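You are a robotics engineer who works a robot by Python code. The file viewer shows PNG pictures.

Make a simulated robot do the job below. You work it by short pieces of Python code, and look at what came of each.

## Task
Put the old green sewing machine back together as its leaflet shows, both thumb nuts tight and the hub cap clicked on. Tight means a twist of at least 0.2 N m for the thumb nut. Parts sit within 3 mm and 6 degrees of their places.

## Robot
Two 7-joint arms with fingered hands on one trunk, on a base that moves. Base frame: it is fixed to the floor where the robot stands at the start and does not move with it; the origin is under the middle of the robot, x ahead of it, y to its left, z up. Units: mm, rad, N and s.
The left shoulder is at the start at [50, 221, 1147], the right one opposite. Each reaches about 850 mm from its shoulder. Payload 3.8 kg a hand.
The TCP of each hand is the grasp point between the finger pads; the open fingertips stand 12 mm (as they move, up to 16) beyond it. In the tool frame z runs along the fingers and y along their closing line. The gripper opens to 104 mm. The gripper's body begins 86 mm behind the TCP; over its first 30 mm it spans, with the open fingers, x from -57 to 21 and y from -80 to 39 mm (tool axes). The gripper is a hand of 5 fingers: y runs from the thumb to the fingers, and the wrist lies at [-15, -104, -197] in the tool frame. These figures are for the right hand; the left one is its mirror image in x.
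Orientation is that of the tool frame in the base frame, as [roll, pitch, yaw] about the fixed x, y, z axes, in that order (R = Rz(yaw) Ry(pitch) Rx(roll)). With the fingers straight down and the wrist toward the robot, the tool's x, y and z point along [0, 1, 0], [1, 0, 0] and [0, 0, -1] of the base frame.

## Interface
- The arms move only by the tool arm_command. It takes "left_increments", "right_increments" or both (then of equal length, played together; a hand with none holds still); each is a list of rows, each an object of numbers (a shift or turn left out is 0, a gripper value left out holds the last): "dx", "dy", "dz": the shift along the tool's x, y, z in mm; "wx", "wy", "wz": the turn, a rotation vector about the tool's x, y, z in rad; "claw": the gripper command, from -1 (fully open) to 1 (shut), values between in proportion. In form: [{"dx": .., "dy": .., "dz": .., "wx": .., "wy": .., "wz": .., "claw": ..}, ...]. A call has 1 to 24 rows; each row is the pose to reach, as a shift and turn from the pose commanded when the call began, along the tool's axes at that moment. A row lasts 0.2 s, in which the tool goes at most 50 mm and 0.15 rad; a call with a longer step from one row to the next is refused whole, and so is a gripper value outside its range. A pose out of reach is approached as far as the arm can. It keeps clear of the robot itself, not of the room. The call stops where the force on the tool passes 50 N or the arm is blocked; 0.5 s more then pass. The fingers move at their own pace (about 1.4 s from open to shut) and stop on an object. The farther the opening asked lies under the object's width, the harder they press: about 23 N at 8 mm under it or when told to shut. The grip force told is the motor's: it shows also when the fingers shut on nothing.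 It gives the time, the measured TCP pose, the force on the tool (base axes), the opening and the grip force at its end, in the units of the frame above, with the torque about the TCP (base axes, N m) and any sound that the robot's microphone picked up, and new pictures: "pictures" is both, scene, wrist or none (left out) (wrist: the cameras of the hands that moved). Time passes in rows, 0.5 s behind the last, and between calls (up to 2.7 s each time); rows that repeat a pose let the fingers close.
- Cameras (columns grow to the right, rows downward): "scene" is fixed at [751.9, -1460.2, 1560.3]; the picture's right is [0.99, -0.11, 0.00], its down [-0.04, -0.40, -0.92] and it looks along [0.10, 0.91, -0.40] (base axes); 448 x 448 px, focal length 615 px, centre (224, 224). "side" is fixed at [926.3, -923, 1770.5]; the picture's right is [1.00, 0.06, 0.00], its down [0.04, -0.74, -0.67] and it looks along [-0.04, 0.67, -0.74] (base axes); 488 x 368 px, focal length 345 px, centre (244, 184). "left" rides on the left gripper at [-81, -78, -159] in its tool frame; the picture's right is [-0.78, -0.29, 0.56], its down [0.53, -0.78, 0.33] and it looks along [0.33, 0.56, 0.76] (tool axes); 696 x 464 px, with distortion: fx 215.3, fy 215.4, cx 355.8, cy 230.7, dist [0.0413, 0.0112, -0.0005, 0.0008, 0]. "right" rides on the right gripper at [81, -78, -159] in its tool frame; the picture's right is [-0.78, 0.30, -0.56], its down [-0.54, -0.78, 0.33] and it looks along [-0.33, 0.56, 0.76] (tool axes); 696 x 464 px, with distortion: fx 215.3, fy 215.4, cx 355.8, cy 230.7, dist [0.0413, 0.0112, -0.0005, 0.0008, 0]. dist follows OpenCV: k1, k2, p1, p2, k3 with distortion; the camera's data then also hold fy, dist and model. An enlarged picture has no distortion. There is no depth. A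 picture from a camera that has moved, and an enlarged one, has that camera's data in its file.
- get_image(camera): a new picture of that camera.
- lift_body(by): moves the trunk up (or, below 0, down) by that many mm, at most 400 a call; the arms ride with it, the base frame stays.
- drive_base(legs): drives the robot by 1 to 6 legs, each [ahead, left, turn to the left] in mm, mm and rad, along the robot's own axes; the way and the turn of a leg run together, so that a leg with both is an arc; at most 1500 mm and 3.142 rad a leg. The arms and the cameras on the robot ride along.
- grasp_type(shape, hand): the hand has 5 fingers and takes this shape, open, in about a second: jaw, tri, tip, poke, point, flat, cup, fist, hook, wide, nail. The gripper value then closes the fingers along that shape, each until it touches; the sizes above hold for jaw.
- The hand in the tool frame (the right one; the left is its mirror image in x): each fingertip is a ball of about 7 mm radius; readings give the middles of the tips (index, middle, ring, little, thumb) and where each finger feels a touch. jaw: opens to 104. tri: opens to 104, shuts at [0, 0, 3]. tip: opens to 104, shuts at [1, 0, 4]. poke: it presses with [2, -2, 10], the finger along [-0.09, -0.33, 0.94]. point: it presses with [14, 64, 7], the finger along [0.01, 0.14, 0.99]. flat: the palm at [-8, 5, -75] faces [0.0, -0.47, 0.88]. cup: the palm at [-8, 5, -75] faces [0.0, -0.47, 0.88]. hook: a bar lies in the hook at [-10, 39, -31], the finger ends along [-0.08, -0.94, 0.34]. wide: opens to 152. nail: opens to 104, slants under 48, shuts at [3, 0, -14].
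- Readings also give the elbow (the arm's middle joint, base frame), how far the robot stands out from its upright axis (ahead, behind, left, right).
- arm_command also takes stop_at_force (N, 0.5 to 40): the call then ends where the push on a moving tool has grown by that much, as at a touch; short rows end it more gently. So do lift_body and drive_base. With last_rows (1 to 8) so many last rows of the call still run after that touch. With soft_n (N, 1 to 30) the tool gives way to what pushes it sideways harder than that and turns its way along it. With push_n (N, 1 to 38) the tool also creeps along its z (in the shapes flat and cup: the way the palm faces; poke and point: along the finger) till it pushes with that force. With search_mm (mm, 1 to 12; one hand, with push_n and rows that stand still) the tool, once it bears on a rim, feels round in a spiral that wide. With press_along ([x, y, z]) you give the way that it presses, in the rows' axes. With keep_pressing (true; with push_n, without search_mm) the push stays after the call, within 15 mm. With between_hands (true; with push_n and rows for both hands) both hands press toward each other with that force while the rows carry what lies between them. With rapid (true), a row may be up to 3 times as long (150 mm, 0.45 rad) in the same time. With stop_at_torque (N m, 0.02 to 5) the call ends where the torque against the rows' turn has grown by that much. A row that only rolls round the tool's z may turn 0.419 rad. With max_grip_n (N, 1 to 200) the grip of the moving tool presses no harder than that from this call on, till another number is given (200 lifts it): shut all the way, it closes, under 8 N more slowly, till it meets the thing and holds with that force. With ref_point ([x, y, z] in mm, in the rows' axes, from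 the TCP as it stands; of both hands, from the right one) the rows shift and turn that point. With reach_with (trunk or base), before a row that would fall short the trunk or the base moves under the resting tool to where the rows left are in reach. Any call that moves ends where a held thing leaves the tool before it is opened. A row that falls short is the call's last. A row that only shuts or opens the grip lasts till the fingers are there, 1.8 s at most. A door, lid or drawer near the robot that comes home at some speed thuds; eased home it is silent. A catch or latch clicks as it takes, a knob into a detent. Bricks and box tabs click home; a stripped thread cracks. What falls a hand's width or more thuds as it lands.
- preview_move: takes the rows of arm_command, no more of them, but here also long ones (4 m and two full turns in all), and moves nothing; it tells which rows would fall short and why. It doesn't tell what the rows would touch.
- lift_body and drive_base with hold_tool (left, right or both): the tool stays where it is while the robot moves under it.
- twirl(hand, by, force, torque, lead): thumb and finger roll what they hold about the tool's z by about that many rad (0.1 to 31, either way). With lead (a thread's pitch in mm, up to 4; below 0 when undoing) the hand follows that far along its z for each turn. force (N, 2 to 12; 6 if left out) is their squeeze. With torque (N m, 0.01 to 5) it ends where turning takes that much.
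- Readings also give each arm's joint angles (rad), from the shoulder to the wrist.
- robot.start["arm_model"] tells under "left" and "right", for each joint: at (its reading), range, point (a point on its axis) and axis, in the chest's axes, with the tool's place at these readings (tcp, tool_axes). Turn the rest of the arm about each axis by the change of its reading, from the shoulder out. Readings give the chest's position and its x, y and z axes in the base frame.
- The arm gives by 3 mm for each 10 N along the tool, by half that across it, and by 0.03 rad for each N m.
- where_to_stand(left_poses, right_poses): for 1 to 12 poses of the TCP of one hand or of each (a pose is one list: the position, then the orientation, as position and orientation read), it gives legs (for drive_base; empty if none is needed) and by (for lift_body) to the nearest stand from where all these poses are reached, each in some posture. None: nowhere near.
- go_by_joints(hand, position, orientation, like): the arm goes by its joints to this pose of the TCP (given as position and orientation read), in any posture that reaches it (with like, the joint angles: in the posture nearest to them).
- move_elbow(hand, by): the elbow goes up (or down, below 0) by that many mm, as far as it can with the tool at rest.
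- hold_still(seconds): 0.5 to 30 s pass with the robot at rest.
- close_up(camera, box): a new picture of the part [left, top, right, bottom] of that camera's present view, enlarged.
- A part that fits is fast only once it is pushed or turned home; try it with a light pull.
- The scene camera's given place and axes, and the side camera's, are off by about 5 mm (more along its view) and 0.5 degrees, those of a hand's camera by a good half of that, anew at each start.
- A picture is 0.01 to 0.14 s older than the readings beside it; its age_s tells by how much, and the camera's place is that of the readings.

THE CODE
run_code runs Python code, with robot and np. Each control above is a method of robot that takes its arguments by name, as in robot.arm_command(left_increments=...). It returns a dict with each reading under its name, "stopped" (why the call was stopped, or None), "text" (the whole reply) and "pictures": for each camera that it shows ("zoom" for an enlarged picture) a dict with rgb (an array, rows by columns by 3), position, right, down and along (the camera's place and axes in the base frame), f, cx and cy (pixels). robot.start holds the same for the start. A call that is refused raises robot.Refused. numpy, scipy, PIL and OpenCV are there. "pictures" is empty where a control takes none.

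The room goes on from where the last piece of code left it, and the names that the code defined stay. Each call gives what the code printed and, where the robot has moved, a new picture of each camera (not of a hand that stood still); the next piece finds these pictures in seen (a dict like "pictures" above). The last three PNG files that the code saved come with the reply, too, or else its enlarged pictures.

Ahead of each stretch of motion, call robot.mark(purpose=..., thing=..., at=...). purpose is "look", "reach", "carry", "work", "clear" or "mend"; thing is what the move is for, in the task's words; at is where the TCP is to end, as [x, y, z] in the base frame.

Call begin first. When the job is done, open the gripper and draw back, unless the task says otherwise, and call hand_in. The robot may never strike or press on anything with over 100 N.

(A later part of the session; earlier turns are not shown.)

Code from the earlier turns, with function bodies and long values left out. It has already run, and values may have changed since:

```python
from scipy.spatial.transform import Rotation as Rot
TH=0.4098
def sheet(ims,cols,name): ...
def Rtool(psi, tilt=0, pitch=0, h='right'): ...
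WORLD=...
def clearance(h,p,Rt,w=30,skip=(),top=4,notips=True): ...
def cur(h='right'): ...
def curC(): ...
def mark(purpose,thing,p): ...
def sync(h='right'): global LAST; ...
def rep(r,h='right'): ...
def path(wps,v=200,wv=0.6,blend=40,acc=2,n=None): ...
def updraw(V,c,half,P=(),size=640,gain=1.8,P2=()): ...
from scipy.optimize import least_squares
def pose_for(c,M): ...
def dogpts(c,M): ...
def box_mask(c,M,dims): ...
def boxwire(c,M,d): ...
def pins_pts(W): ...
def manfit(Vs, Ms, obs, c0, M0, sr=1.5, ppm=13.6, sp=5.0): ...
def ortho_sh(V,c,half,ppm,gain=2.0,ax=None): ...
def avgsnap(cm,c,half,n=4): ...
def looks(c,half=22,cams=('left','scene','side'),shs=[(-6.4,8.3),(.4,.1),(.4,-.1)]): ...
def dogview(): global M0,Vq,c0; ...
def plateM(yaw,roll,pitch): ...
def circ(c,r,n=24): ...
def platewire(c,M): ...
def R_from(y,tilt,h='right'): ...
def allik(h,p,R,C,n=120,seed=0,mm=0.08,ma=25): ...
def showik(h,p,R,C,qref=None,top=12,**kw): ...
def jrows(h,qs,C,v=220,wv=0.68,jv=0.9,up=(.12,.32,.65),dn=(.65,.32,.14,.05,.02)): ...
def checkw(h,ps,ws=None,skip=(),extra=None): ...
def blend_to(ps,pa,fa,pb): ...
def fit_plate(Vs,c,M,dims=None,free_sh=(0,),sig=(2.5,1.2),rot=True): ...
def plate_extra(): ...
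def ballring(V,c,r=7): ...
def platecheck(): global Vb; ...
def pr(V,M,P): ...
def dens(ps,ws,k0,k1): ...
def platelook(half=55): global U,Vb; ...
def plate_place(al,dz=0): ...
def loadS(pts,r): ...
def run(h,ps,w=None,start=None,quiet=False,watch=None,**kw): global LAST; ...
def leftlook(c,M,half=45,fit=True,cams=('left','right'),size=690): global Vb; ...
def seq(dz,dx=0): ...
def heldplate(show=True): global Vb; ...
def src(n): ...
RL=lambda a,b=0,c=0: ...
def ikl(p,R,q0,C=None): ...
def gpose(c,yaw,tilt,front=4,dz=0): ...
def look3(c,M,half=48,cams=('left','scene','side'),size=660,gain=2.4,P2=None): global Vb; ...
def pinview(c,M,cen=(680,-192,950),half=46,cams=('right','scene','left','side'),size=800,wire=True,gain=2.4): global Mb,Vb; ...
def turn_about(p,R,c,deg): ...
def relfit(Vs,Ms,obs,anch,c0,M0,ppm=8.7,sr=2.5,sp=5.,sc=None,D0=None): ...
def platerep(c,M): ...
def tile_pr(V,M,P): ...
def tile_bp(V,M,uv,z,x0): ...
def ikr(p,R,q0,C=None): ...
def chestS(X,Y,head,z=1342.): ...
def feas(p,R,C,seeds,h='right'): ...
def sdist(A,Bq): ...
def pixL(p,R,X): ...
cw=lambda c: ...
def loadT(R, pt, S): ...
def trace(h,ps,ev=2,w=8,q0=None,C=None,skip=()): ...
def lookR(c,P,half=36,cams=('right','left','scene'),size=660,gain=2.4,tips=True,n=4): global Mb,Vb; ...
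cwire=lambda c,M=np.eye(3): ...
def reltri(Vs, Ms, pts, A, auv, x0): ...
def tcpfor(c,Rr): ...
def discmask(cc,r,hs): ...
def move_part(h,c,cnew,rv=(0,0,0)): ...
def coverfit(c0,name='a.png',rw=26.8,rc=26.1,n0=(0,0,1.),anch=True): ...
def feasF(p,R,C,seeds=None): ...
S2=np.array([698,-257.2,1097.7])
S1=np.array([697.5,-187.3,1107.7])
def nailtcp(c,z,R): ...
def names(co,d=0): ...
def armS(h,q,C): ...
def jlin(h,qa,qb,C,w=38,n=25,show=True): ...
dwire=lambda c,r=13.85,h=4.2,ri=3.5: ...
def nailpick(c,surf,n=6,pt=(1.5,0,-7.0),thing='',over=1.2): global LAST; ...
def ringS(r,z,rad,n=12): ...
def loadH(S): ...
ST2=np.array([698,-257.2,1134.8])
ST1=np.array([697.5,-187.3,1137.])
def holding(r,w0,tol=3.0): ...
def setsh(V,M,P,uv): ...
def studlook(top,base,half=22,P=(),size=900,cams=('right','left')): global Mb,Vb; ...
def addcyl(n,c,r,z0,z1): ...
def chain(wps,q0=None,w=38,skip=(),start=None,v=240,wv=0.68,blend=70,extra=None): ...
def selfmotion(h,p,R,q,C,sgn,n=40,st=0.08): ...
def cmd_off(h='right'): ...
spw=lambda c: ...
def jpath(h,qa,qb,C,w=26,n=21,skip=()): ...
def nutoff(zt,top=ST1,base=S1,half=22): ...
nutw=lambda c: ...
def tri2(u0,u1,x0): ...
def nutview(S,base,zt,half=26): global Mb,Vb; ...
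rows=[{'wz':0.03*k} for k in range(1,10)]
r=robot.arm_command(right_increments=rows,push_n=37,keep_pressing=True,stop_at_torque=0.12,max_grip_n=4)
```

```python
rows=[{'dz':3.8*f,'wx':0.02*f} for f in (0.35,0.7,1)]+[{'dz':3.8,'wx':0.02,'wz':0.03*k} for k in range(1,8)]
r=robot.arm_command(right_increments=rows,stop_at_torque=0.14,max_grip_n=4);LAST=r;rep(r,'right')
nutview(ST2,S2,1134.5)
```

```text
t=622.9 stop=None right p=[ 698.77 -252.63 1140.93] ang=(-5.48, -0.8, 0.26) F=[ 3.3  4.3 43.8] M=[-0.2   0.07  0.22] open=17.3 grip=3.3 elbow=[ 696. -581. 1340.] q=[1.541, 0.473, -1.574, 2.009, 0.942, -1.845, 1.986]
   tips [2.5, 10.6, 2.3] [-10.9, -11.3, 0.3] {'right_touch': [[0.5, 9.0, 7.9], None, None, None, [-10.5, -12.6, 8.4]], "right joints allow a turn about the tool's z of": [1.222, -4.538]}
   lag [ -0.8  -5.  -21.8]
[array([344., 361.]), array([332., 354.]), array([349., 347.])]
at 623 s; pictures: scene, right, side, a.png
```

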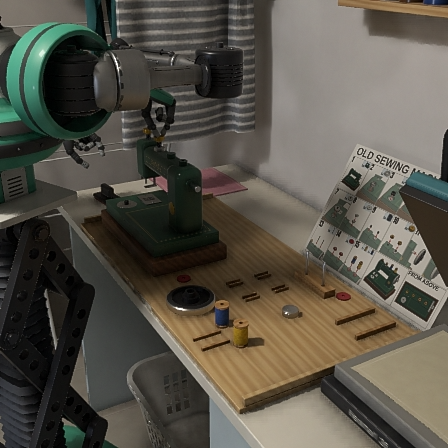

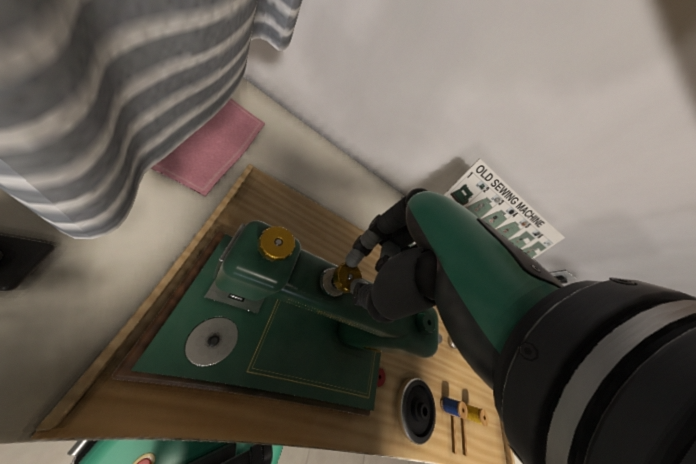

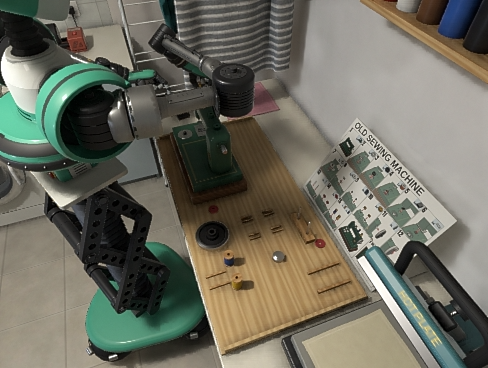

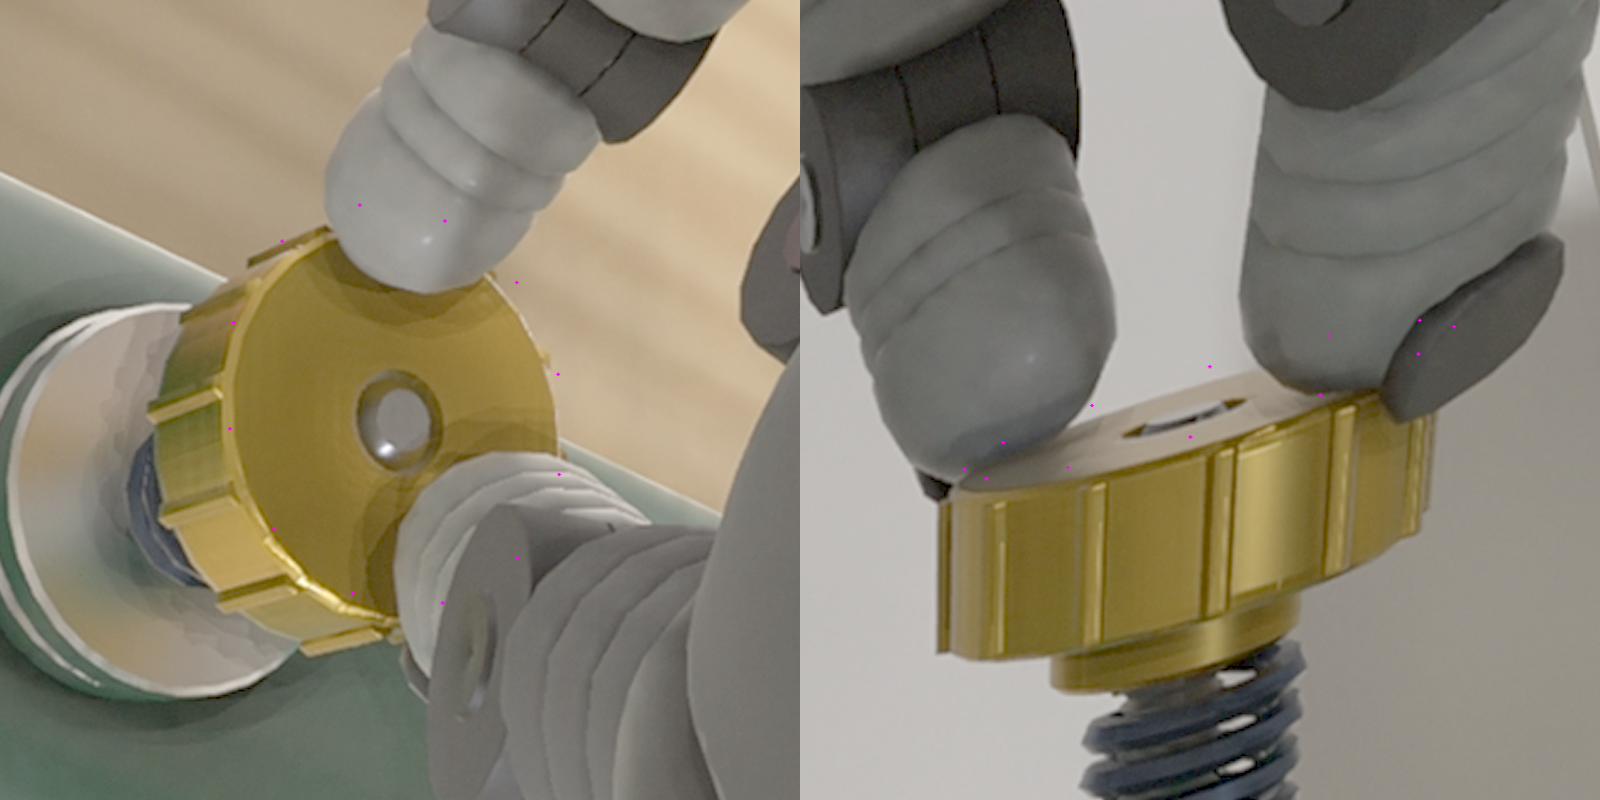

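```python
out=[]
for i in range(6):
    r=robot.hold_still(seconds=0.5);out.append(r['right_torque'][2]);LAST=r
print(out,np.mean(out),r['right_mean force'],r['clock'])
rep(r,'right')
```

```text
[0.23, 0.24, 0.23, 0.26, 0.25, 0.25] 0.24333333333333332 [1.11, 5.61, 43.57] 625.9
t=625.9 stop=None right p=[ 698.72 -252.74 1140.98] ang=(-5.5, -0.81, 0.23) F=[ 2.6  4.4 42.7] M=[-0.2   0.07  0.25] open=17.3 grip=4.4 elbow=[ 696. -581. 1340.] q=[1.541, 0.473, -1.573, 2.009, 0.942, -1.845, 1.984]
   tips [2.5, 10.6, 2.3] [-10.9, -11.3, 0.3] {'right_mean force': [1.11, 5.61, 43.57], 'right_touch': [[0.3, 8.6, 8.1], None, None, None, [-11.1, -12.4, 8.1]]}
   lag [ -0.8  -4.9 -21.8]
at 626 s; pictures: scene, side
```

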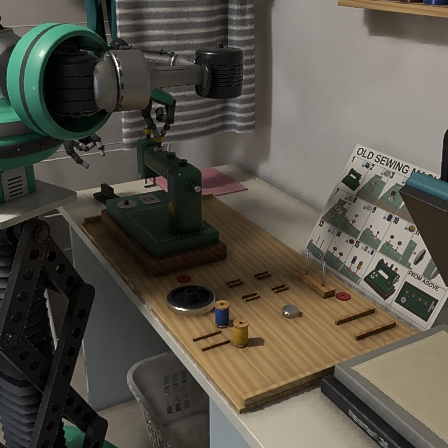

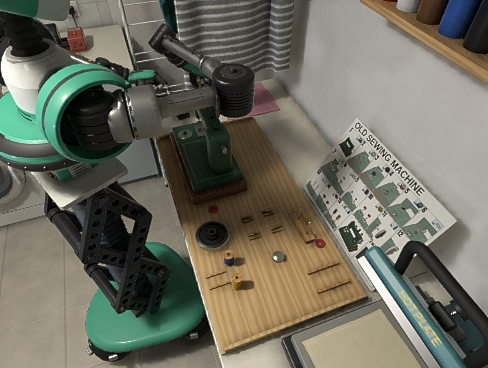

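```python
p,R=cur('right')
pc=p+np.array([-0.8,-4.9,-21.8])-np.array([0.3,-1.3,1.3]);Rc=Rtool(-5.9,0,-1.15)
pe=np.array([698.6,-185.7,1153.])
first=[(pc+[0,0,5],Rtool(-4,0,-0.8)),(pc+[0,0,14],Rtool(0,0,-0.4)),(pc+[0,0,25],Rtool(5,0,0)),(pc+[0,1,37],Rtool(11,0,0))]
rest=path([first[-1],(np.array([698,-245,1168.]),Rtool(25,0)),(pe+[0,-3,10],Rtool(70,0)),(pe+[0,0,3],Rtool(73,0))],v=150,wv=0.68,blend=20)
ps=first+rest+[(pe+[0,0,z],Rtool(a,0)) for z,a in ((2,71.5),(0.7,69),(0,68))]
ws=[None]*3+[22]*4+[11]*(len(ps)-7)
print(len(ps),[ (round(float(np.linalg.norm(b[0]-a[0]))),round(Rot.from_matrix(a[1].T@b[1]).magnitude(),2)) for a,b in zip(ps,ps[1:])])
print([clearance('right',p_,R_,20,top=1)[0] for p_,R_ in ps[3::2]])
mark('reach','thumb nut',pe+[0,0,-8])
r=run('right',ps,w=ws,start=(pc,Rc),max_grip_n=4)
nutview(ST1,S1,1136.3)
```

```text
20 [(9, 0.07), (11, 0.09), (12, 0.1), (2, 0.02), (4, 0.06), (8, 0.13), (8, 0.13), (9, 0.13), (9, 0.13), (9, 0.13), (9, 0.13), (9, 0.13), (5, 0.06), (4, 0.03), (1, 0.01), (0, 0.0), (1, 0.03), (1, 0.04), (1, 0.02)]
[('tips/nut2', 11.0), ('tips/nut2', 15.5), ('tips/nut2', 23.1), ('tips/nut1', 21.4), ('tips/nut1', 16.3), ('tips/nut1', 14.6), ('tips/nut1', 10.5), ('tips/nut1', 9.0), ('tips/nut1', 7.0)]
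t=630.3 stop=None right p=[ 697.46 -185.41 1153.4 ] ang=(68.1, 0.35, 0.02) F=[ 0.7 -0.1  0.3] M=[ 0.03  0.03 -0.02] open=11.5 grip=0.0 elbow=[ 696. -615. 1344.] q=[1.548, 0.616, -1.536, 1.918, 1.185, -1.058, 0.639]
   tips [0.7, 12.5, 3.8] [1.0, -13.0, 2.2] {"right joints allow a turn about the tool's z of": [2.793, -3.142]}
   lag [ 0.5 -2.1  0.6]
[array([401., 372.]), array([389., 364.]), array([406., 358.])]
at 630 s; pictures: scene, right, side, a.png
```

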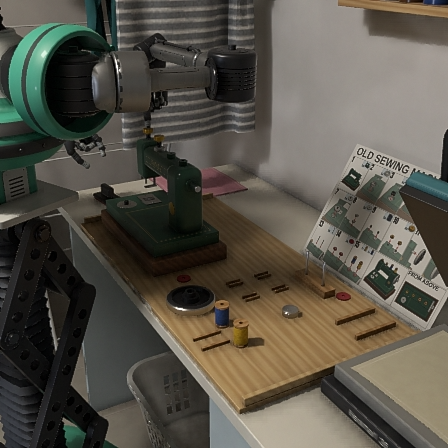

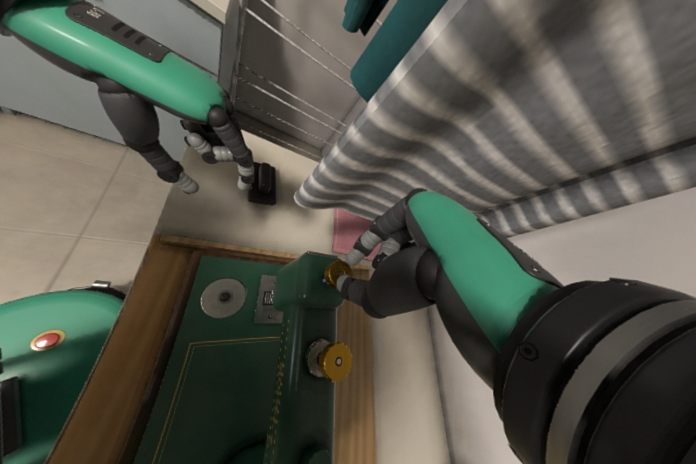

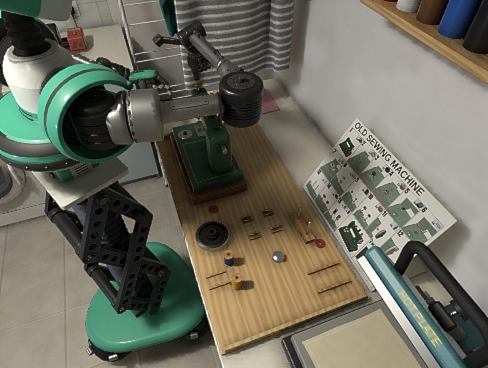

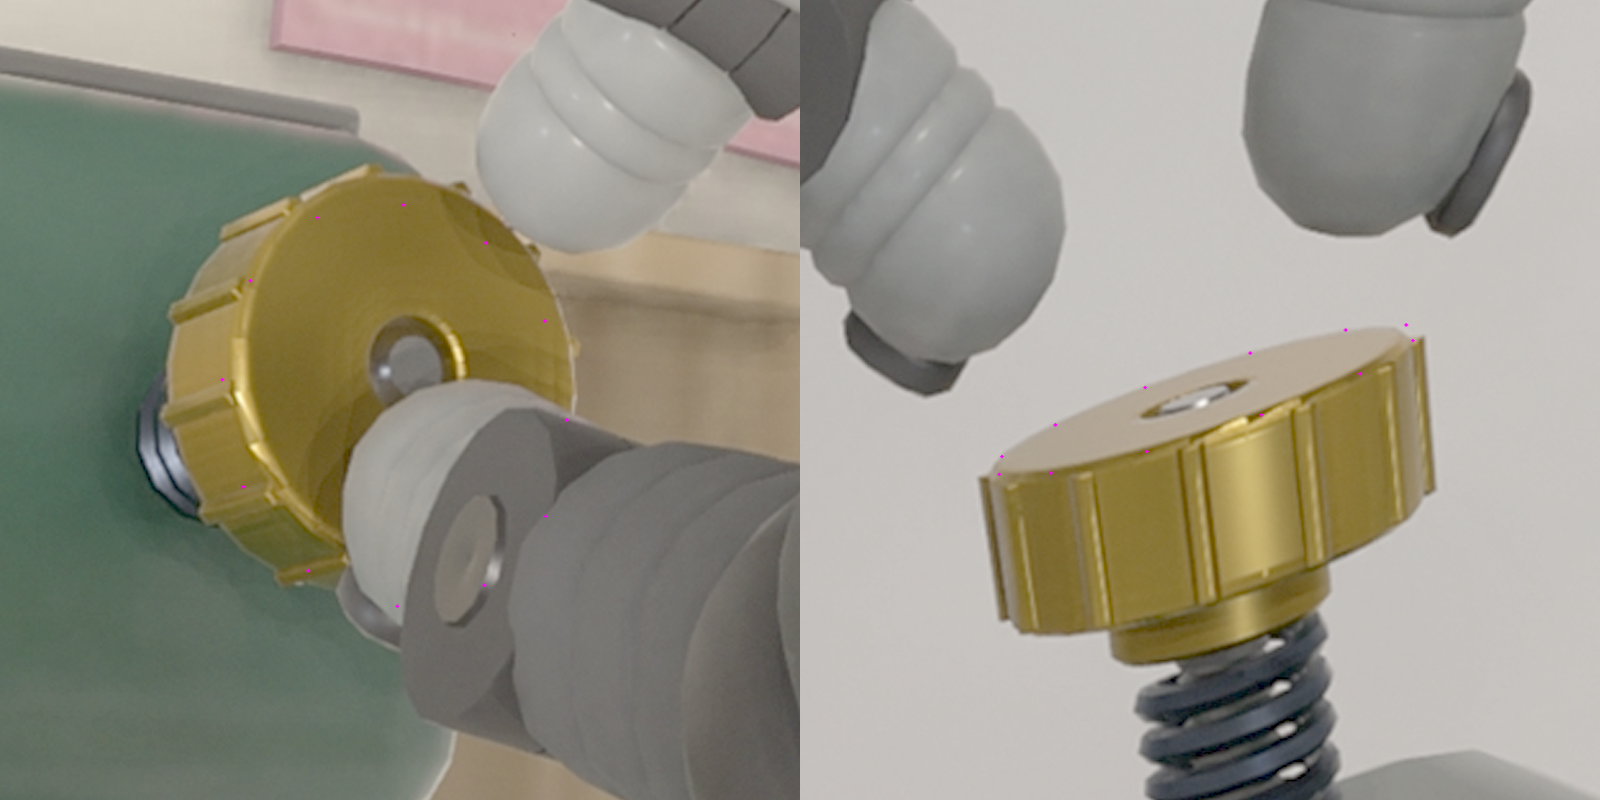

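```python
mark('work','thumb nut',cur('right')[0]+[0,0,-8])
rows=[{'dx':-0.3,'dy':-0.2,'dz':float(z)} for z in (2.5,5,6.5,7.5,8.5,9.5,10.5)]
r=robot.arm_command(right_increments=rows,stop_at_force=3);LAST=r;rep(r,'right')
t=r.get('right_touch')
if r['stopped'] and cur('right')[0][2]>1143:
    rows=[{'wz':0.0}]*7+[{'wz':0.04*k} for k in range(1,16)]
    r=robot.arm_command(right_increments=rows,push_n=38,keep_pressing=True,stop_at_torque=0.3);LAST=r;rep(r,'right')
nutview(ST1,S1,1136.3)
```

```text
t=632.1 stop=stopped in row 6 (right hand): the force on the tool changed by as much as was asked; the commanded pose now lies on the row's line, as far along as the tool got right p=[ 698.02 -186.63 1147.11] ang=(68.11, 0.51, 0.16) F=[ 0.2 -0.3  1.4] M=[0.01 0.01 0.  ] open=9.8 grip=0.0 elbow=[ 699. -618. 1338.] q=[1.536, 0.618, -1.539, 1.918, 1.171, -1.047, 0.639]
   tips [0.7, 12.5, 3.8] [1.0, -13.0, 2.2] {'right_touch': [[0.3, 11.6, 10.3], None, None, None, None], "right joints allow a turn about the tool's z of": [2.793, -3.142], 'stopped in row 6 (right hand)': "the force on the tool changed by as much as was asked; the commanded pose now lies on the row's line, as far along as the tool got"}
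   lag [ 0.2 -0.9 -0.2]
t=637.3 stop=None right p=[ 696.72 -182.07 1143.7 ] ang=(34.02, -0.23, 1.33) F=[-0.7  2.1 37.8] M=[-0.14 -0.05  0.18] open=14.6 grip=4.3 elbow=[ 694. -578. 1330.] q=[1.501, 0.478, -1.527, 1.944, 0.869, -1.424, 1.34]
   tips [2.0, 10.0, 3.2] [-8.8, -11.8, 1.2] {'right_still pressing with': 38, 'right_touch': [[1.3, 10.1, 9.0], None, None, None, [-8.9, -12.2, 8.8]], "right joints allow a turn about the tool's z of": [2.094, -3.665]}
   lag [  1.6  -5.  -19.5]
[array([353., 332.]), array([341., 325.]), array([358., 318.])]
at 637 s; pictures: scene, right, side, a.png
```

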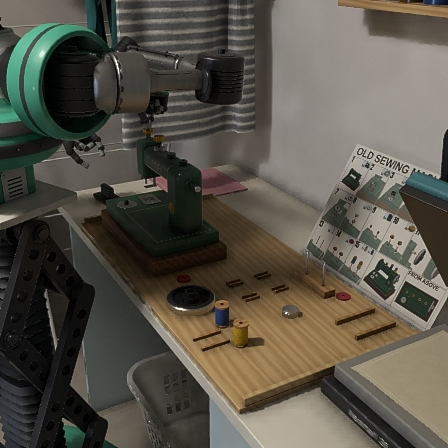

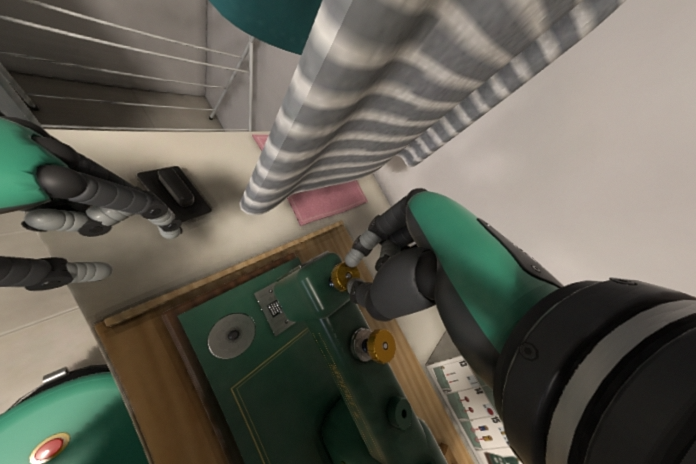

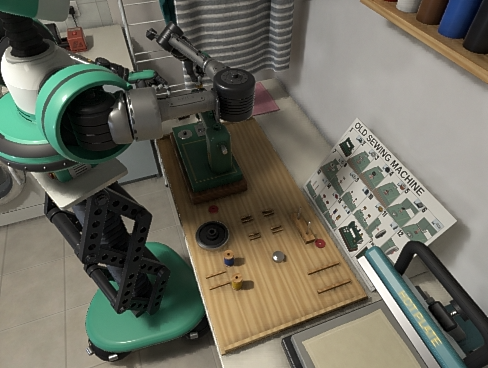

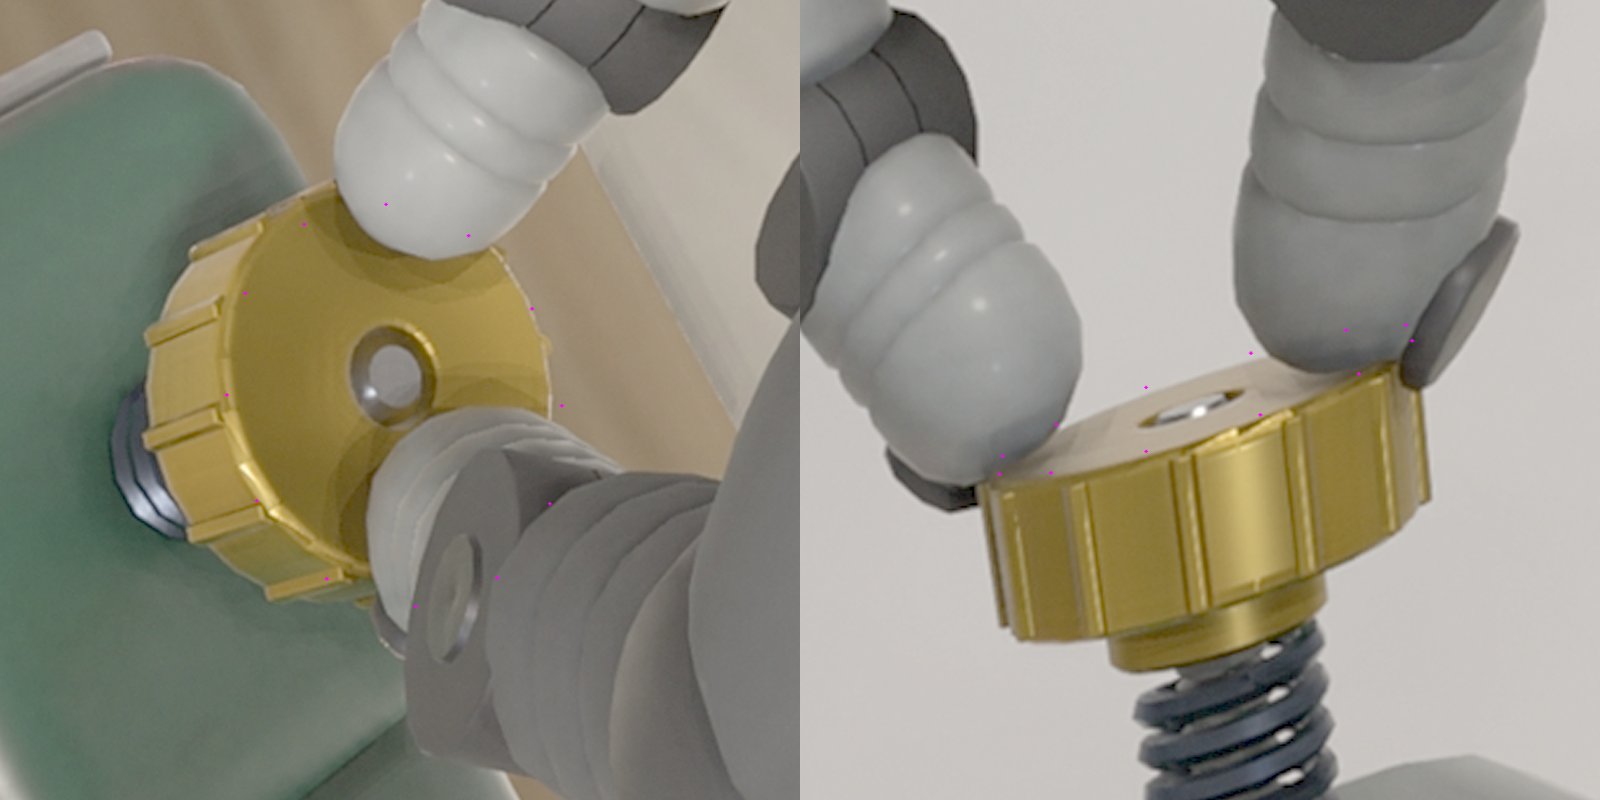

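```python
rows=[{'dz':3.8*f,'wx':0.02*f} for f in (0.35,0.7,1)]+[{'dz':3.8,'wx':0.02,'wz':0.035*k} for k in range(1,15)]
r=robot.arm_command(right_increments=rows,stop_at_torque=0.15);LAST=r;rep(r,'right')
nutview(ST1,S1,1136.3)
```

```text
t=640.9 stop=None right p=[ 700.32 -179.45 1144.38] ang=(6.57, -0.58, 0.44) F=[ 3.5  8.5 44.6] M=[-0.19 -0.05  0.27] open=14.6 grip=4.4 elbow=[ 690. -527. 1325.] q=[1.484, 0.307, -1.517, 1.813, 0.848, -1.747, 1.749]
   tips [2.6, 7.6, 2.2] [-14.8, -11.8, 0.2] {'right_touch': [[0.0, 6.8, 7.5], None, None, None, [-14.4, -12.0, 7.7]], "right joints allow a turn about the tool's z of": [1.571, -4.189]}
   lag [ -1.5  -7.3 -24.1]
[array([326., 294.]), array([314., 287.]), array([331., 281.])]
at 641 s; pictures: scene, right, side, a.png
```

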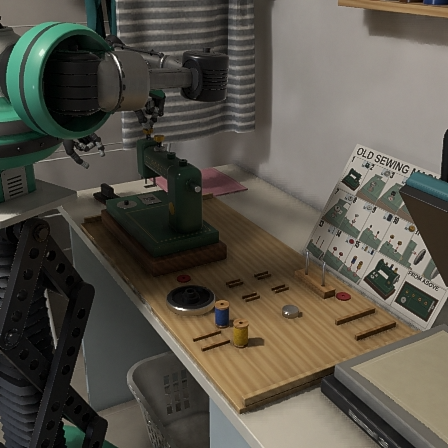

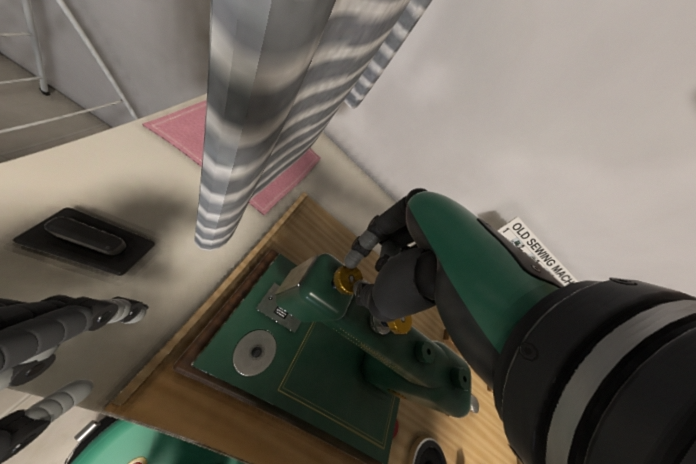

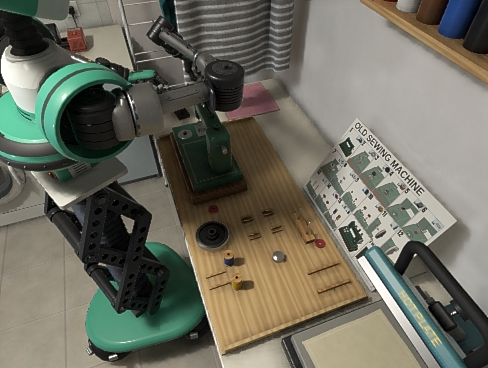

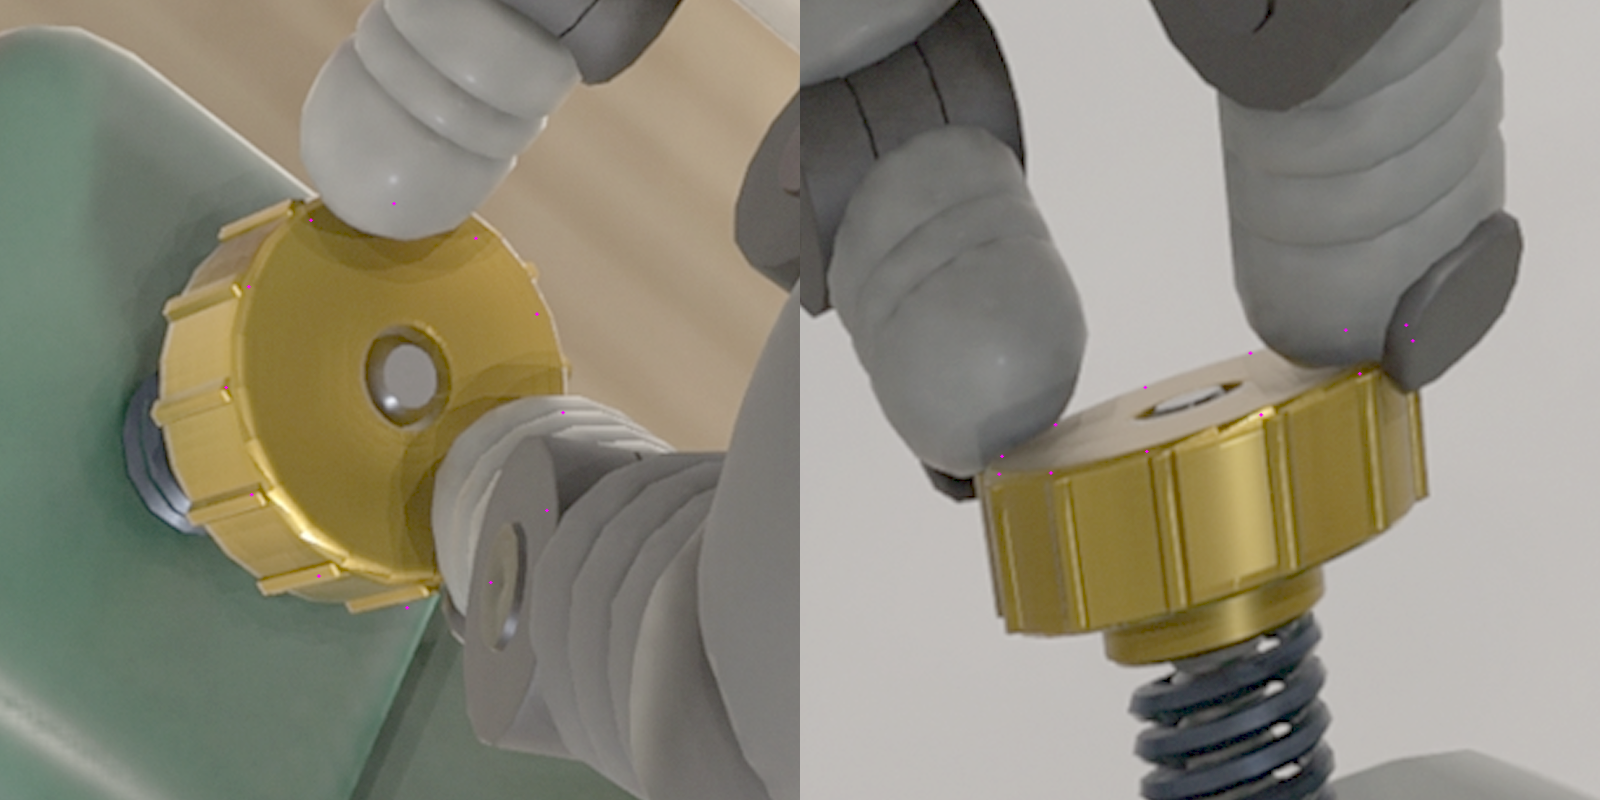

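```python
out=[];F=[]
for i in range(5):
    r=robot.hold_still(seconds=0.5);out.append(r['right_torque'][2]);F.append(r['right_mean force']);LAST=r
F=np.mean(F,0);c_,s_=np.cos(TH),np.sin(TH);Ft=np.array([c_*F[0]+s_*F[1],-s_*F[0]+c_*F[1]])
print(out,np.mean(out),Ft,'about nut',np.mean(out)-(-1.2*Ft[1]+8.0*Ft[0])/1000)
rep(r,'right')
```

```text
[0.27, 0.31, 0.3, 0.31, 0.28] 0.29400000000000004 [5.0228    7.6524012] about nut 0.26300048143746824
t=643.4 stop=None right p=[ 699.56 -180.64 1142.3 ] ang=(6.06, -0.46, 0.55) F=[ 4.2  7.6 43.9] M=[-0.22 -0.07  0.28] open=14.6 grip=3.5 elbow=[ 690. -526. 1324.] q=[1.484, 0.302, -1.517, 1.806, 0.848, -1.756, 1.754]
   tips [2.6, 7.6, 2.2] [-14.8, -11.8, 0.2] {'right_mean force': [1.91, 8.84, 43.64], 'right_touch': [[-0.4, 6.7, 8.6], None, None, None, [-15.4, -12.1, 8.3]]}
   lag [ -0.6  -6.2 -22. ]
at 643 s; pictures: scene, side
```

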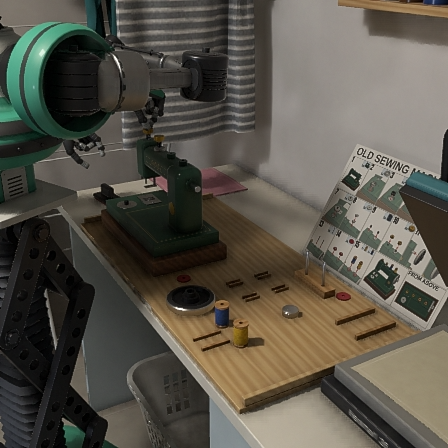

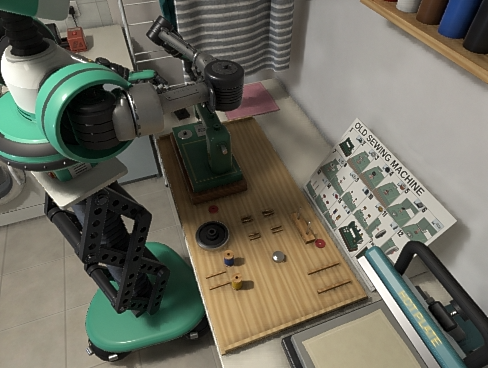

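```python
WH=np.array([597.5,-623.8,904.7]);SH=np.array([699,-464,1061.5])
ims=[]
VW=[avgsnap(cm,WH+[0,0,-15],66) for cm in ('scene','side')]
oW=[updraw(V,WH+[0,0,-15],60,P=np.r_[circ(WH,12,12)[0],circ(WH+[0,0,-22],51,24)[0]],size=800,gain=2.6) for V in VW]
VS=[avgsnap(cm,SH+[0,14,0],60) for cm in ('scene','side')]
oS=[updraw(V,SH+[0,14,0],52,P=np.array([SH]),size=800,gain=2.6) for V in VS]
sheet([o[0] for o in oW+oS],2,'a.png')
print(WORLD['shaft'],WORLD['pillar'],WORLD['wheel'],WORLD['wheelhub'],WORLD['arm'],WORLD['wood'],WORLD['bed'])
```

```text
(array([ 689.8, -466. , 1054.3]), array([ 704.8, -431. , 1068.3]), 3) ([665, -436, 930], [731, -359, 1097.7], 1) (array([ 544.8, -676. ,  862.3]), array([ 647.8, -573. ,  894.3]), 8) (array([ 583.8, -637. ,  862.3]), array([ 608.8, -612. ,  905.3]), 3) ([674, -380, 1049], [722, -200, 1097.7], 1) (array([ 570.8, -485. ,  862.3]), array([ 767.8, -123. ,  918.3]), 2) ([586, -462, 900], [755, -138, 942.7], 0)
at 643 s; pictures: a.png
```

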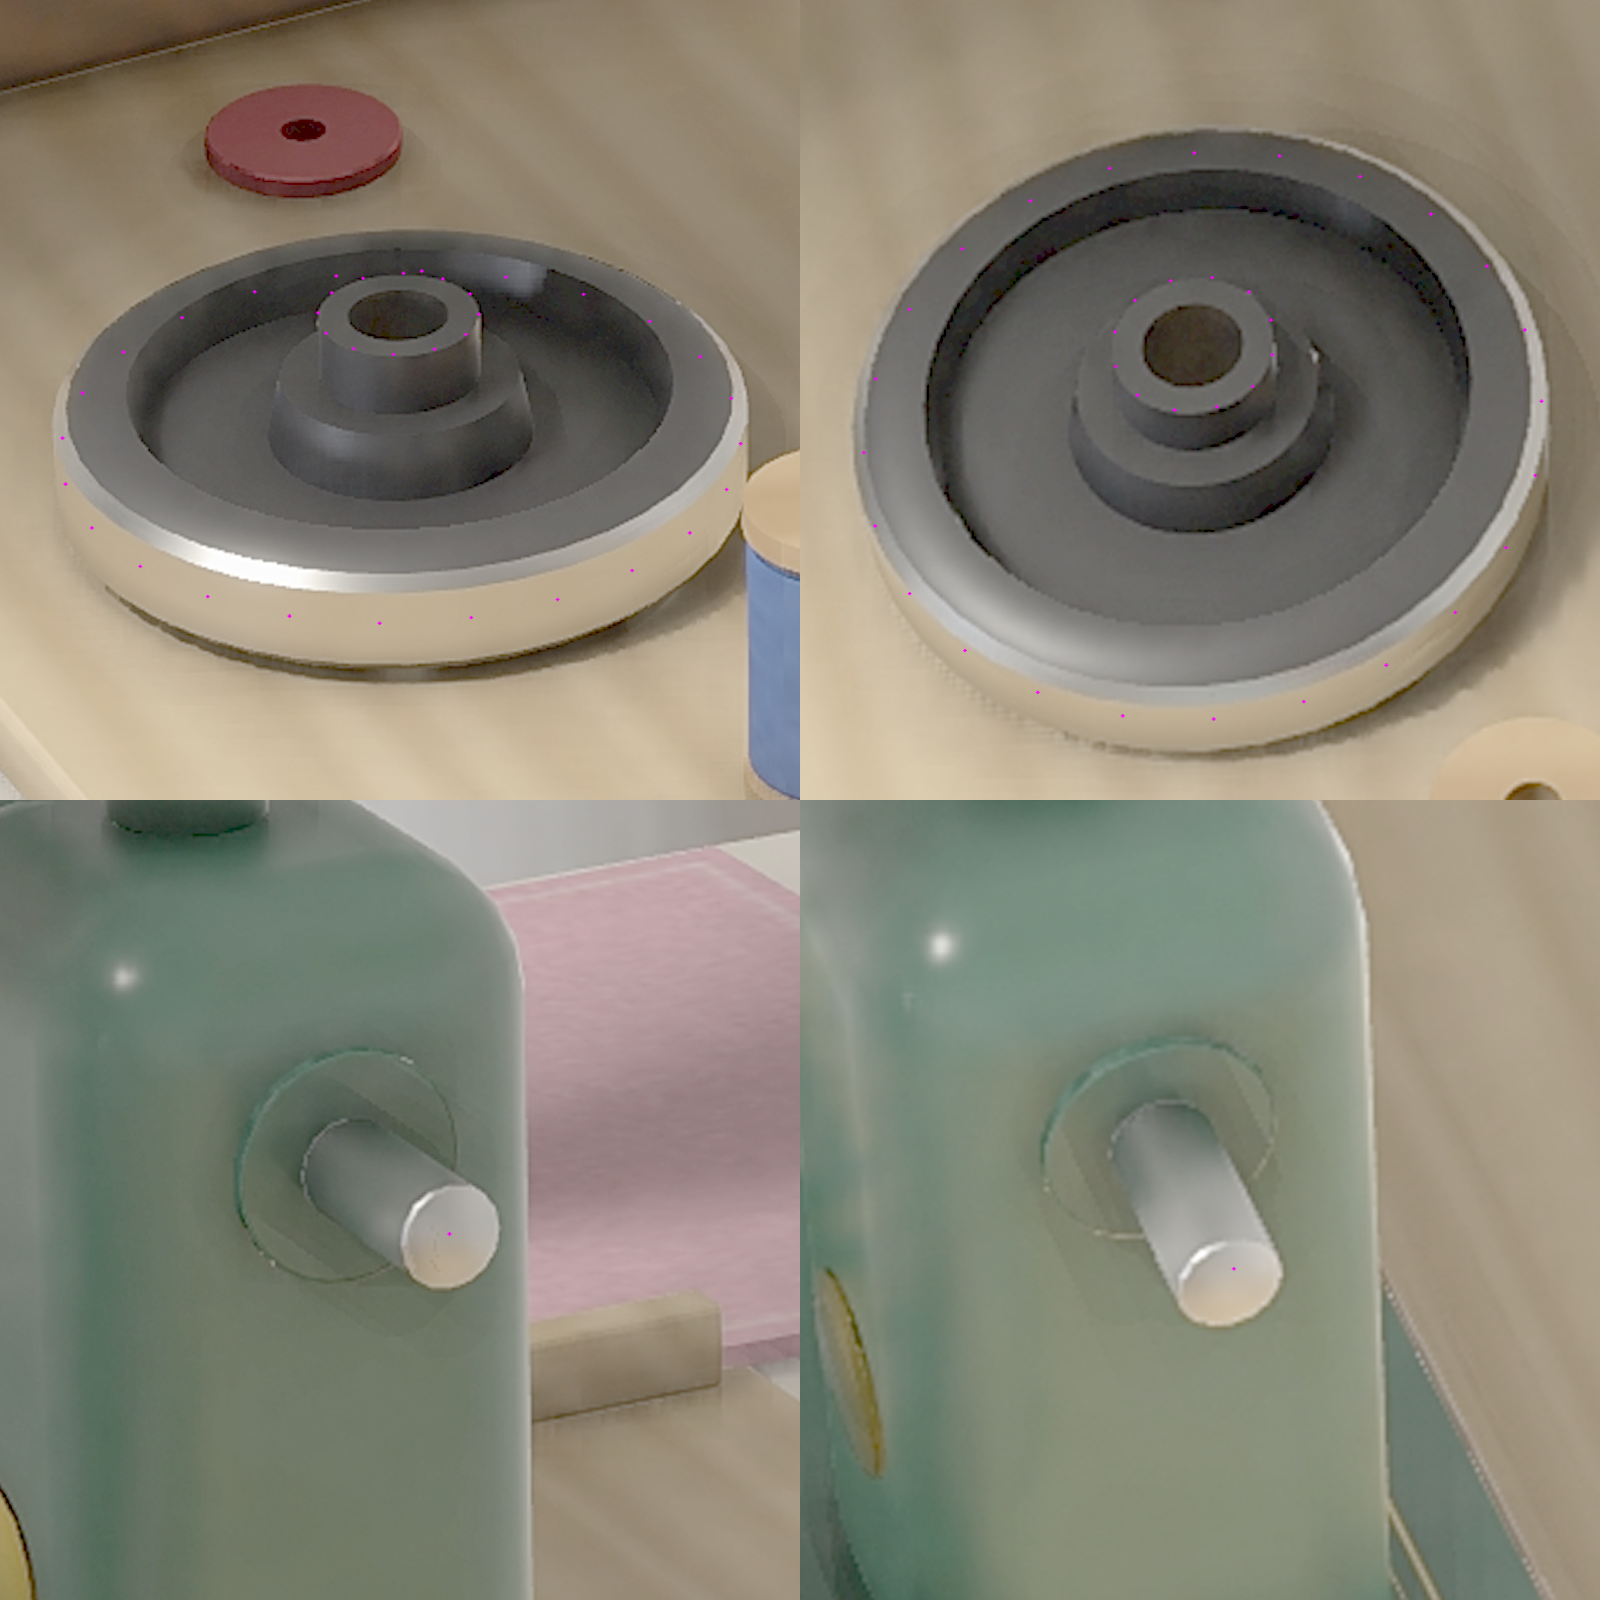

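```python
def tri3(Vs,oo,us,x0):
    s=least_squares(lambda x:np.concatenate([tile_pr(V,o[1],x)-u for V,o,u in zip(Vs,oo,us)]),np.array(x0,float));return s.x.round(1),s.fun.round(0)
print('shaft end',tri3(VS,oS,[(451,437),(430,482)],SH))
print('shaft collar',tri3(VS,oS,[(350,366),(361,341)],SH))
print('hub top',tri3(VW,oW,[(398,315),(392,346)],WH))
print('rim top inner',tri3(VW,oW,[(400,388),(398,397)],WH))
print('scale',[np.linalg.norm(tile_pr(V,o[1],WH+[0,0,-22]+10*np.array([V['right'][0]*np.cos(TH)+V['right'][1]*np.sin(TH),-V['right'][0]*np.sin(TH)+V['right'][1]*np.cos(TH),0]))-tile_pr(V,o[1],WH+[0,0,-22]))/10 for V,o in zip(VW,oW)] if 'right' in VW[0] else VW[0].keys())
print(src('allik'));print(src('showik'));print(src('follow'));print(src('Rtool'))
```

```text
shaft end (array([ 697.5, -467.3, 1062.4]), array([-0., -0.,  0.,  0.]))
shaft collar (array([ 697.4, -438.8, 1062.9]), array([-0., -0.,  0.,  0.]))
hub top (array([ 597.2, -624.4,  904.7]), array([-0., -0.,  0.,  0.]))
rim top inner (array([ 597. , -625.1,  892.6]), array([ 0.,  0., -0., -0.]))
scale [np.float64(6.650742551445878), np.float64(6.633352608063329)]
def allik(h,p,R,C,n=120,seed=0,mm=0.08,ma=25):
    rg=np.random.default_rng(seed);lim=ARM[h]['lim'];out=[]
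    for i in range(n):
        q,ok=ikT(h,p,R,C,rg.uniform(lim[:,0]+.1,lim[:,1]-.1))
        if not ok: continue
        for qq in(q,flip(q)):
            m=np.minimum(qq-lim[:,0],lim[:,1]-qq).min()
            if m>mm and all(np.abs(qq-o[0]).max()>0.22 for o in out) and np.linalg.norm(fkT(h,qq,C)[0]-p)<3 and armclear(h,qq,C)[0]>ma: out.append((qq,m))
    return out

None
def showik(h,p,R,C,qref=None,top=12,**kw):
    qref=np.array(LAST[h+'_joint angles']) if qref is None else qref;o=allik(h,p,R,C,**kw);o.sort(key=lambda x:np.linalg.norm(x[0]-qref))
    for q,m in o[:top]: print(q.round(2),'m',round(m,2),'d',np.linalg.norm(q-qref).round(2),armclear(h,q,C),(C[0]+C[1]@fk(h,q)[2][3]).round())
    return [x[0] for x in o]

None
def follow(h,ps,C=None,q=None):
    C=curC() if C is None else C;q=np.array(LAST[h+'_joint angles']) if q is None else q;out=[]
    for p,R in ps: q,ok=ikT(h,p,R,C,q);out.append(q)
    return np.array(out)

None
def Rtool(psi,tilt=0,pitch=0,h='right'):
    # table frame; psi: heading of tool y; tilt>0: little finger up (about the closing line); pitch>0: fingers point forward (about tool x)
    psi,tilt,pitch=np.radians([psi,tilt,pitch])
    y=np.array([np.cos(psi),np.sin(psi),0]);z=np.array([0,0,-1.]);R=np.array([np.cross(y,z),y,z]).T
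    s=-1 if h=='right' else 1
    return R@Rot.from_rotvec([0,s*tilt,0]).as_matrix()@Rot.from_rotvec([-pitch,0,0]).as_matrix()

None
at 643 s; pictures: none, as the robot has not moved
```

```python
SH=np.array([697.5,-467.3,1062.5]);SHB=np.array([697.4,-438.8,1062.7]);WH=np.array([597.1,-624.6,904.7])
WORLD['shaft']=([690.5,-467.3,1055.5],[704.5,-431,1069.5],3)
def Rm(rho):
    a=np.radians(rho);y=np.array([np.cos(a),0,-np.sin(a)]);z=np.array([0,1.,0]);return np.array([np.cross(y,z),y,z]).T
sync('right');Cc=curC()
for rho in (-30,0,30,60,90):
    print('rho',rho);showik('right',SH+[0,0,0],Rm(rho),Cc,top=5,n=60)
for psi in (-60,-30,0,30):
    print('pick',psi);showik('right',WH+[0,0,-18],Rtool(psi,0),Cc,top=4,n=60)
```

```text
rho -30
[ 0.59  1.37 -1.74  1.86  1.15  1.29  0.92] m 0.65 d 3.48 (58, 'blue') [ 558. -831. 1276.]
[ 0.79  1.36 -1.96  1.86  1.19  1.33  0.9 ] m 0.6 d 3.49 (58, 'blue') [ 568. -826. 1281.]
[ 1.12  1.31 -2.35  1.86  1.26  1.41  0.87] m 0.22 d 3.58 (58, 'blue') [ 588. -813. 1290.]
[-0.09  1.34 -0.98  1.86  1.01  1.18  0.98] m 0.65 d 3.61 (58, 'blue') [ 525. -844. 1259.]
[-0.69  0.81 -0.04  1.86  0.28  0.85  1.48] m 0.46 d 3.79 (58, 'blue') [ 392. -830. 1175.]
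rho 0
[ 0.68  1.53 -1.81  2.08  1.33  0.97  1.21] m 0.43 d 3.21 (104, 'blue') [ 541. -850. 1315.]
[ 1.08  1.52 -2.21  2.08  1.34  0.99  1.2 ] m 0.35 d 3.21 (104, 'blue') [ 546. -848. 1317.]
[ 0.23  1.53 -1.35  2.08  1.31  0.95  1.21] m 0.43 d 3.32 (104, 'blue') [ 537. -852. 1312.]
[-0.05  1.53 -1.06  2.08  1.3   0.94  1.22] m 0.43 d 3.45 (104, 'blue') [ 534. -853. 1311.]
[-0.44 -0.32  0.66  2.08  1.62 -1.21 -0.02] m 0.09 d 3.6 (104, 'blue') [ 280. -571. 1084.]
rho 30
[ 1.46  1.75 -2.42  2.24  1.3   0.45  1.66] m 0.15 d 2.86 (155, 'blue') [ 491. -873. 1332.]
[ 0.8   1.69 -1.82  2.24  1.41  0.54  1.61] m 0.28 d 2.88 (155, 'blue') [ 516. -865. 1349.]
[ 0.33  1.69 -1.37  2.24  1.45  0.59  1.6 ] m 0.28 d 3.06 (154, 'blue') [ 528. -859. 1357.]
[-0.47 -0.24  0.62  2.24  1.3  -1.27  0.69] m 0.16 d 3.24 (155, 'blue') [ 278. -594. 1084.]
[-0.66  0.07  0.47  2.24  1.47 -0.95  0.76] m 0.28 d 3.29 (155, 'blue') [ 271. -691. 1105.]
rho 60
[ 0.57  1.77 -1.43  2.27  0.78  0.2   2.77] m 0.23 d 2.84 (184, 'presslid') [ 512. -865. 1378.]
[ 1.71  1.9  -2.43  2.27  2.32 -0.21  1.09] m 0.13 d 2.94 (188, 'shaft') [ 455. -882. 1318.]
[-0.28 -0.25  0.69  2.27  1.03 -1.69  1.26] m 0.15 d 2.97 (176, 'wheel') [ 326. -570. 1068.]
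[-0.49  0.05  0.54  2.27  1.22 -1.39  1.4 ] m 0.24 d 2.97 (181, 'blue') [ 309. -671. 1082.]
[-0.65  0.34  0.46  2.27  1.38 -1.1   1.49] m 0.24 d 3.08 (186, 'blue') [ 317. -756. 1120.]
rho 90
[ 1.6   1.78 -2.21  2.17  2.31 -0.56  1.66] m 0.34 d 2.53 (188, 'shaft') [ 489. -874. 1332.]
[ 1.23  1.74 -1.88  2.17  2.45 -0.51  1.55] m 0.34 d 2.56 (188, 'shaft') [ 502. -871. 1350.]
[ 1.88  1.84 -2.44  2.17  2.18 -0.63  1.75] m 0.12 d 2.57 (188, 'shaft') [ 475. -876. 1311.]
[-0.28  0.11  0.56  2.17  1.22 -1.79  1.9 ] m 0.21 d 2.79 (166, 'wheel') [ 369. -662. 1066.]
[-0.42  0.35  0.48  2.17  1.39 -1.55  1.97] m 0.34 d 2.85 (178, 'blue') [ 369. -733. 1094.]
pick -60
[ 0.18  1.28 -1.24  2.33  0.28 -1.73  2.74] m 0.18 d 2.08 (137, 'pillar') [ 541. -830. 1244.]
[-0.74  0.57 -0.17  2.33 -0.31 -1.72  1.97] m 0.18 d 2.92 (137, 'pillar') [ 332. -796. 1148.]
[-0.77 -0.29  0.11  2.33 -0.74 -1.32  1.3 ] m 0.12 d 3.36 (137, 'pillar') [ 210. -596. 1127.]
[ 1.17  1.21 -2.29  2.33 -2.67  1.63 -0.14] m 0.18 d 5.41 (137, 'pillar') [ 608. -792. 1284.]
pick -30
[ 0.96  1.4  -2.22  2.39 -0.02 -1.48  2.55] m 0.12 d 1.94 (158, 'presslid') [ 566. -831. 1293.]
[ 0.11  1.43 -1.34  2.39 -0.08 -1.48  2.43] m 0.12 d 2.22 (164, 'wheel') [ 534. -847. 1281.]
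[-0.95  0.97 -0.17  2.39 -0.28 -1.39  1.94] m 0.12 d 3.15 (164, 'wheel') [ 391. -861. 1228.]
[-1.    0.64 -0.05  2.39 -0.37 -1.29  1.65] m 0.12 d 3.24 (164, 'wheel') [ 309. -829. 1199.]
pick 0
[ 0.5   1.59 -1.83  2.39 -0.4  -1.1   2.2 ] m 0.13 d 2.29 (166, 'wheel') [ 527. -859. 1328.]
[ 0.28  1.59 -1.61  2.39 -0.39 -1.1   2.21] m 0.13 d 2.38 (166, 'wheel') [ 529. -858. 1328.]
[-0.29  1.6  -1.04  2.39 -0.39 -1.1   2.22] m 0.13 d 2.75 (166, 'wheel') [ 532. -857. 1329.]
[-0.69  1.61 -0.65  2.39 -0.39 -1.11  2.23] m 0.13 d 3.11 (166, 'wheel') [ 536. -855. 1330.]
pick 30
[ 1.    1.77 -2.28  2.32 -0.64 -0.58  1.9 ] m 0.2 d 2.62 (155, 'blue') [ 485. -876. 1354.]
[ 0.29  1.72 -1.62  2.32 -0.7  -0.66  2.06] m 0.2 d 2.72 (155, 'blue') [ 519. -863. 1364.]
[-0.63  1.79 -0.77  2.32 -0.75 -0.77  2.24] m 0.2 d 3.36 (155, 'blue') [ 562. -839. 1374.]
[-1.01  0.01  0.47  2.32  0.76 -0.81 -0.6 ] m 0.15 d 4.11 (155, 'blue') [ 197. -709. 1172.]
at 643 s; pictures: none, as the robot has not moved
```

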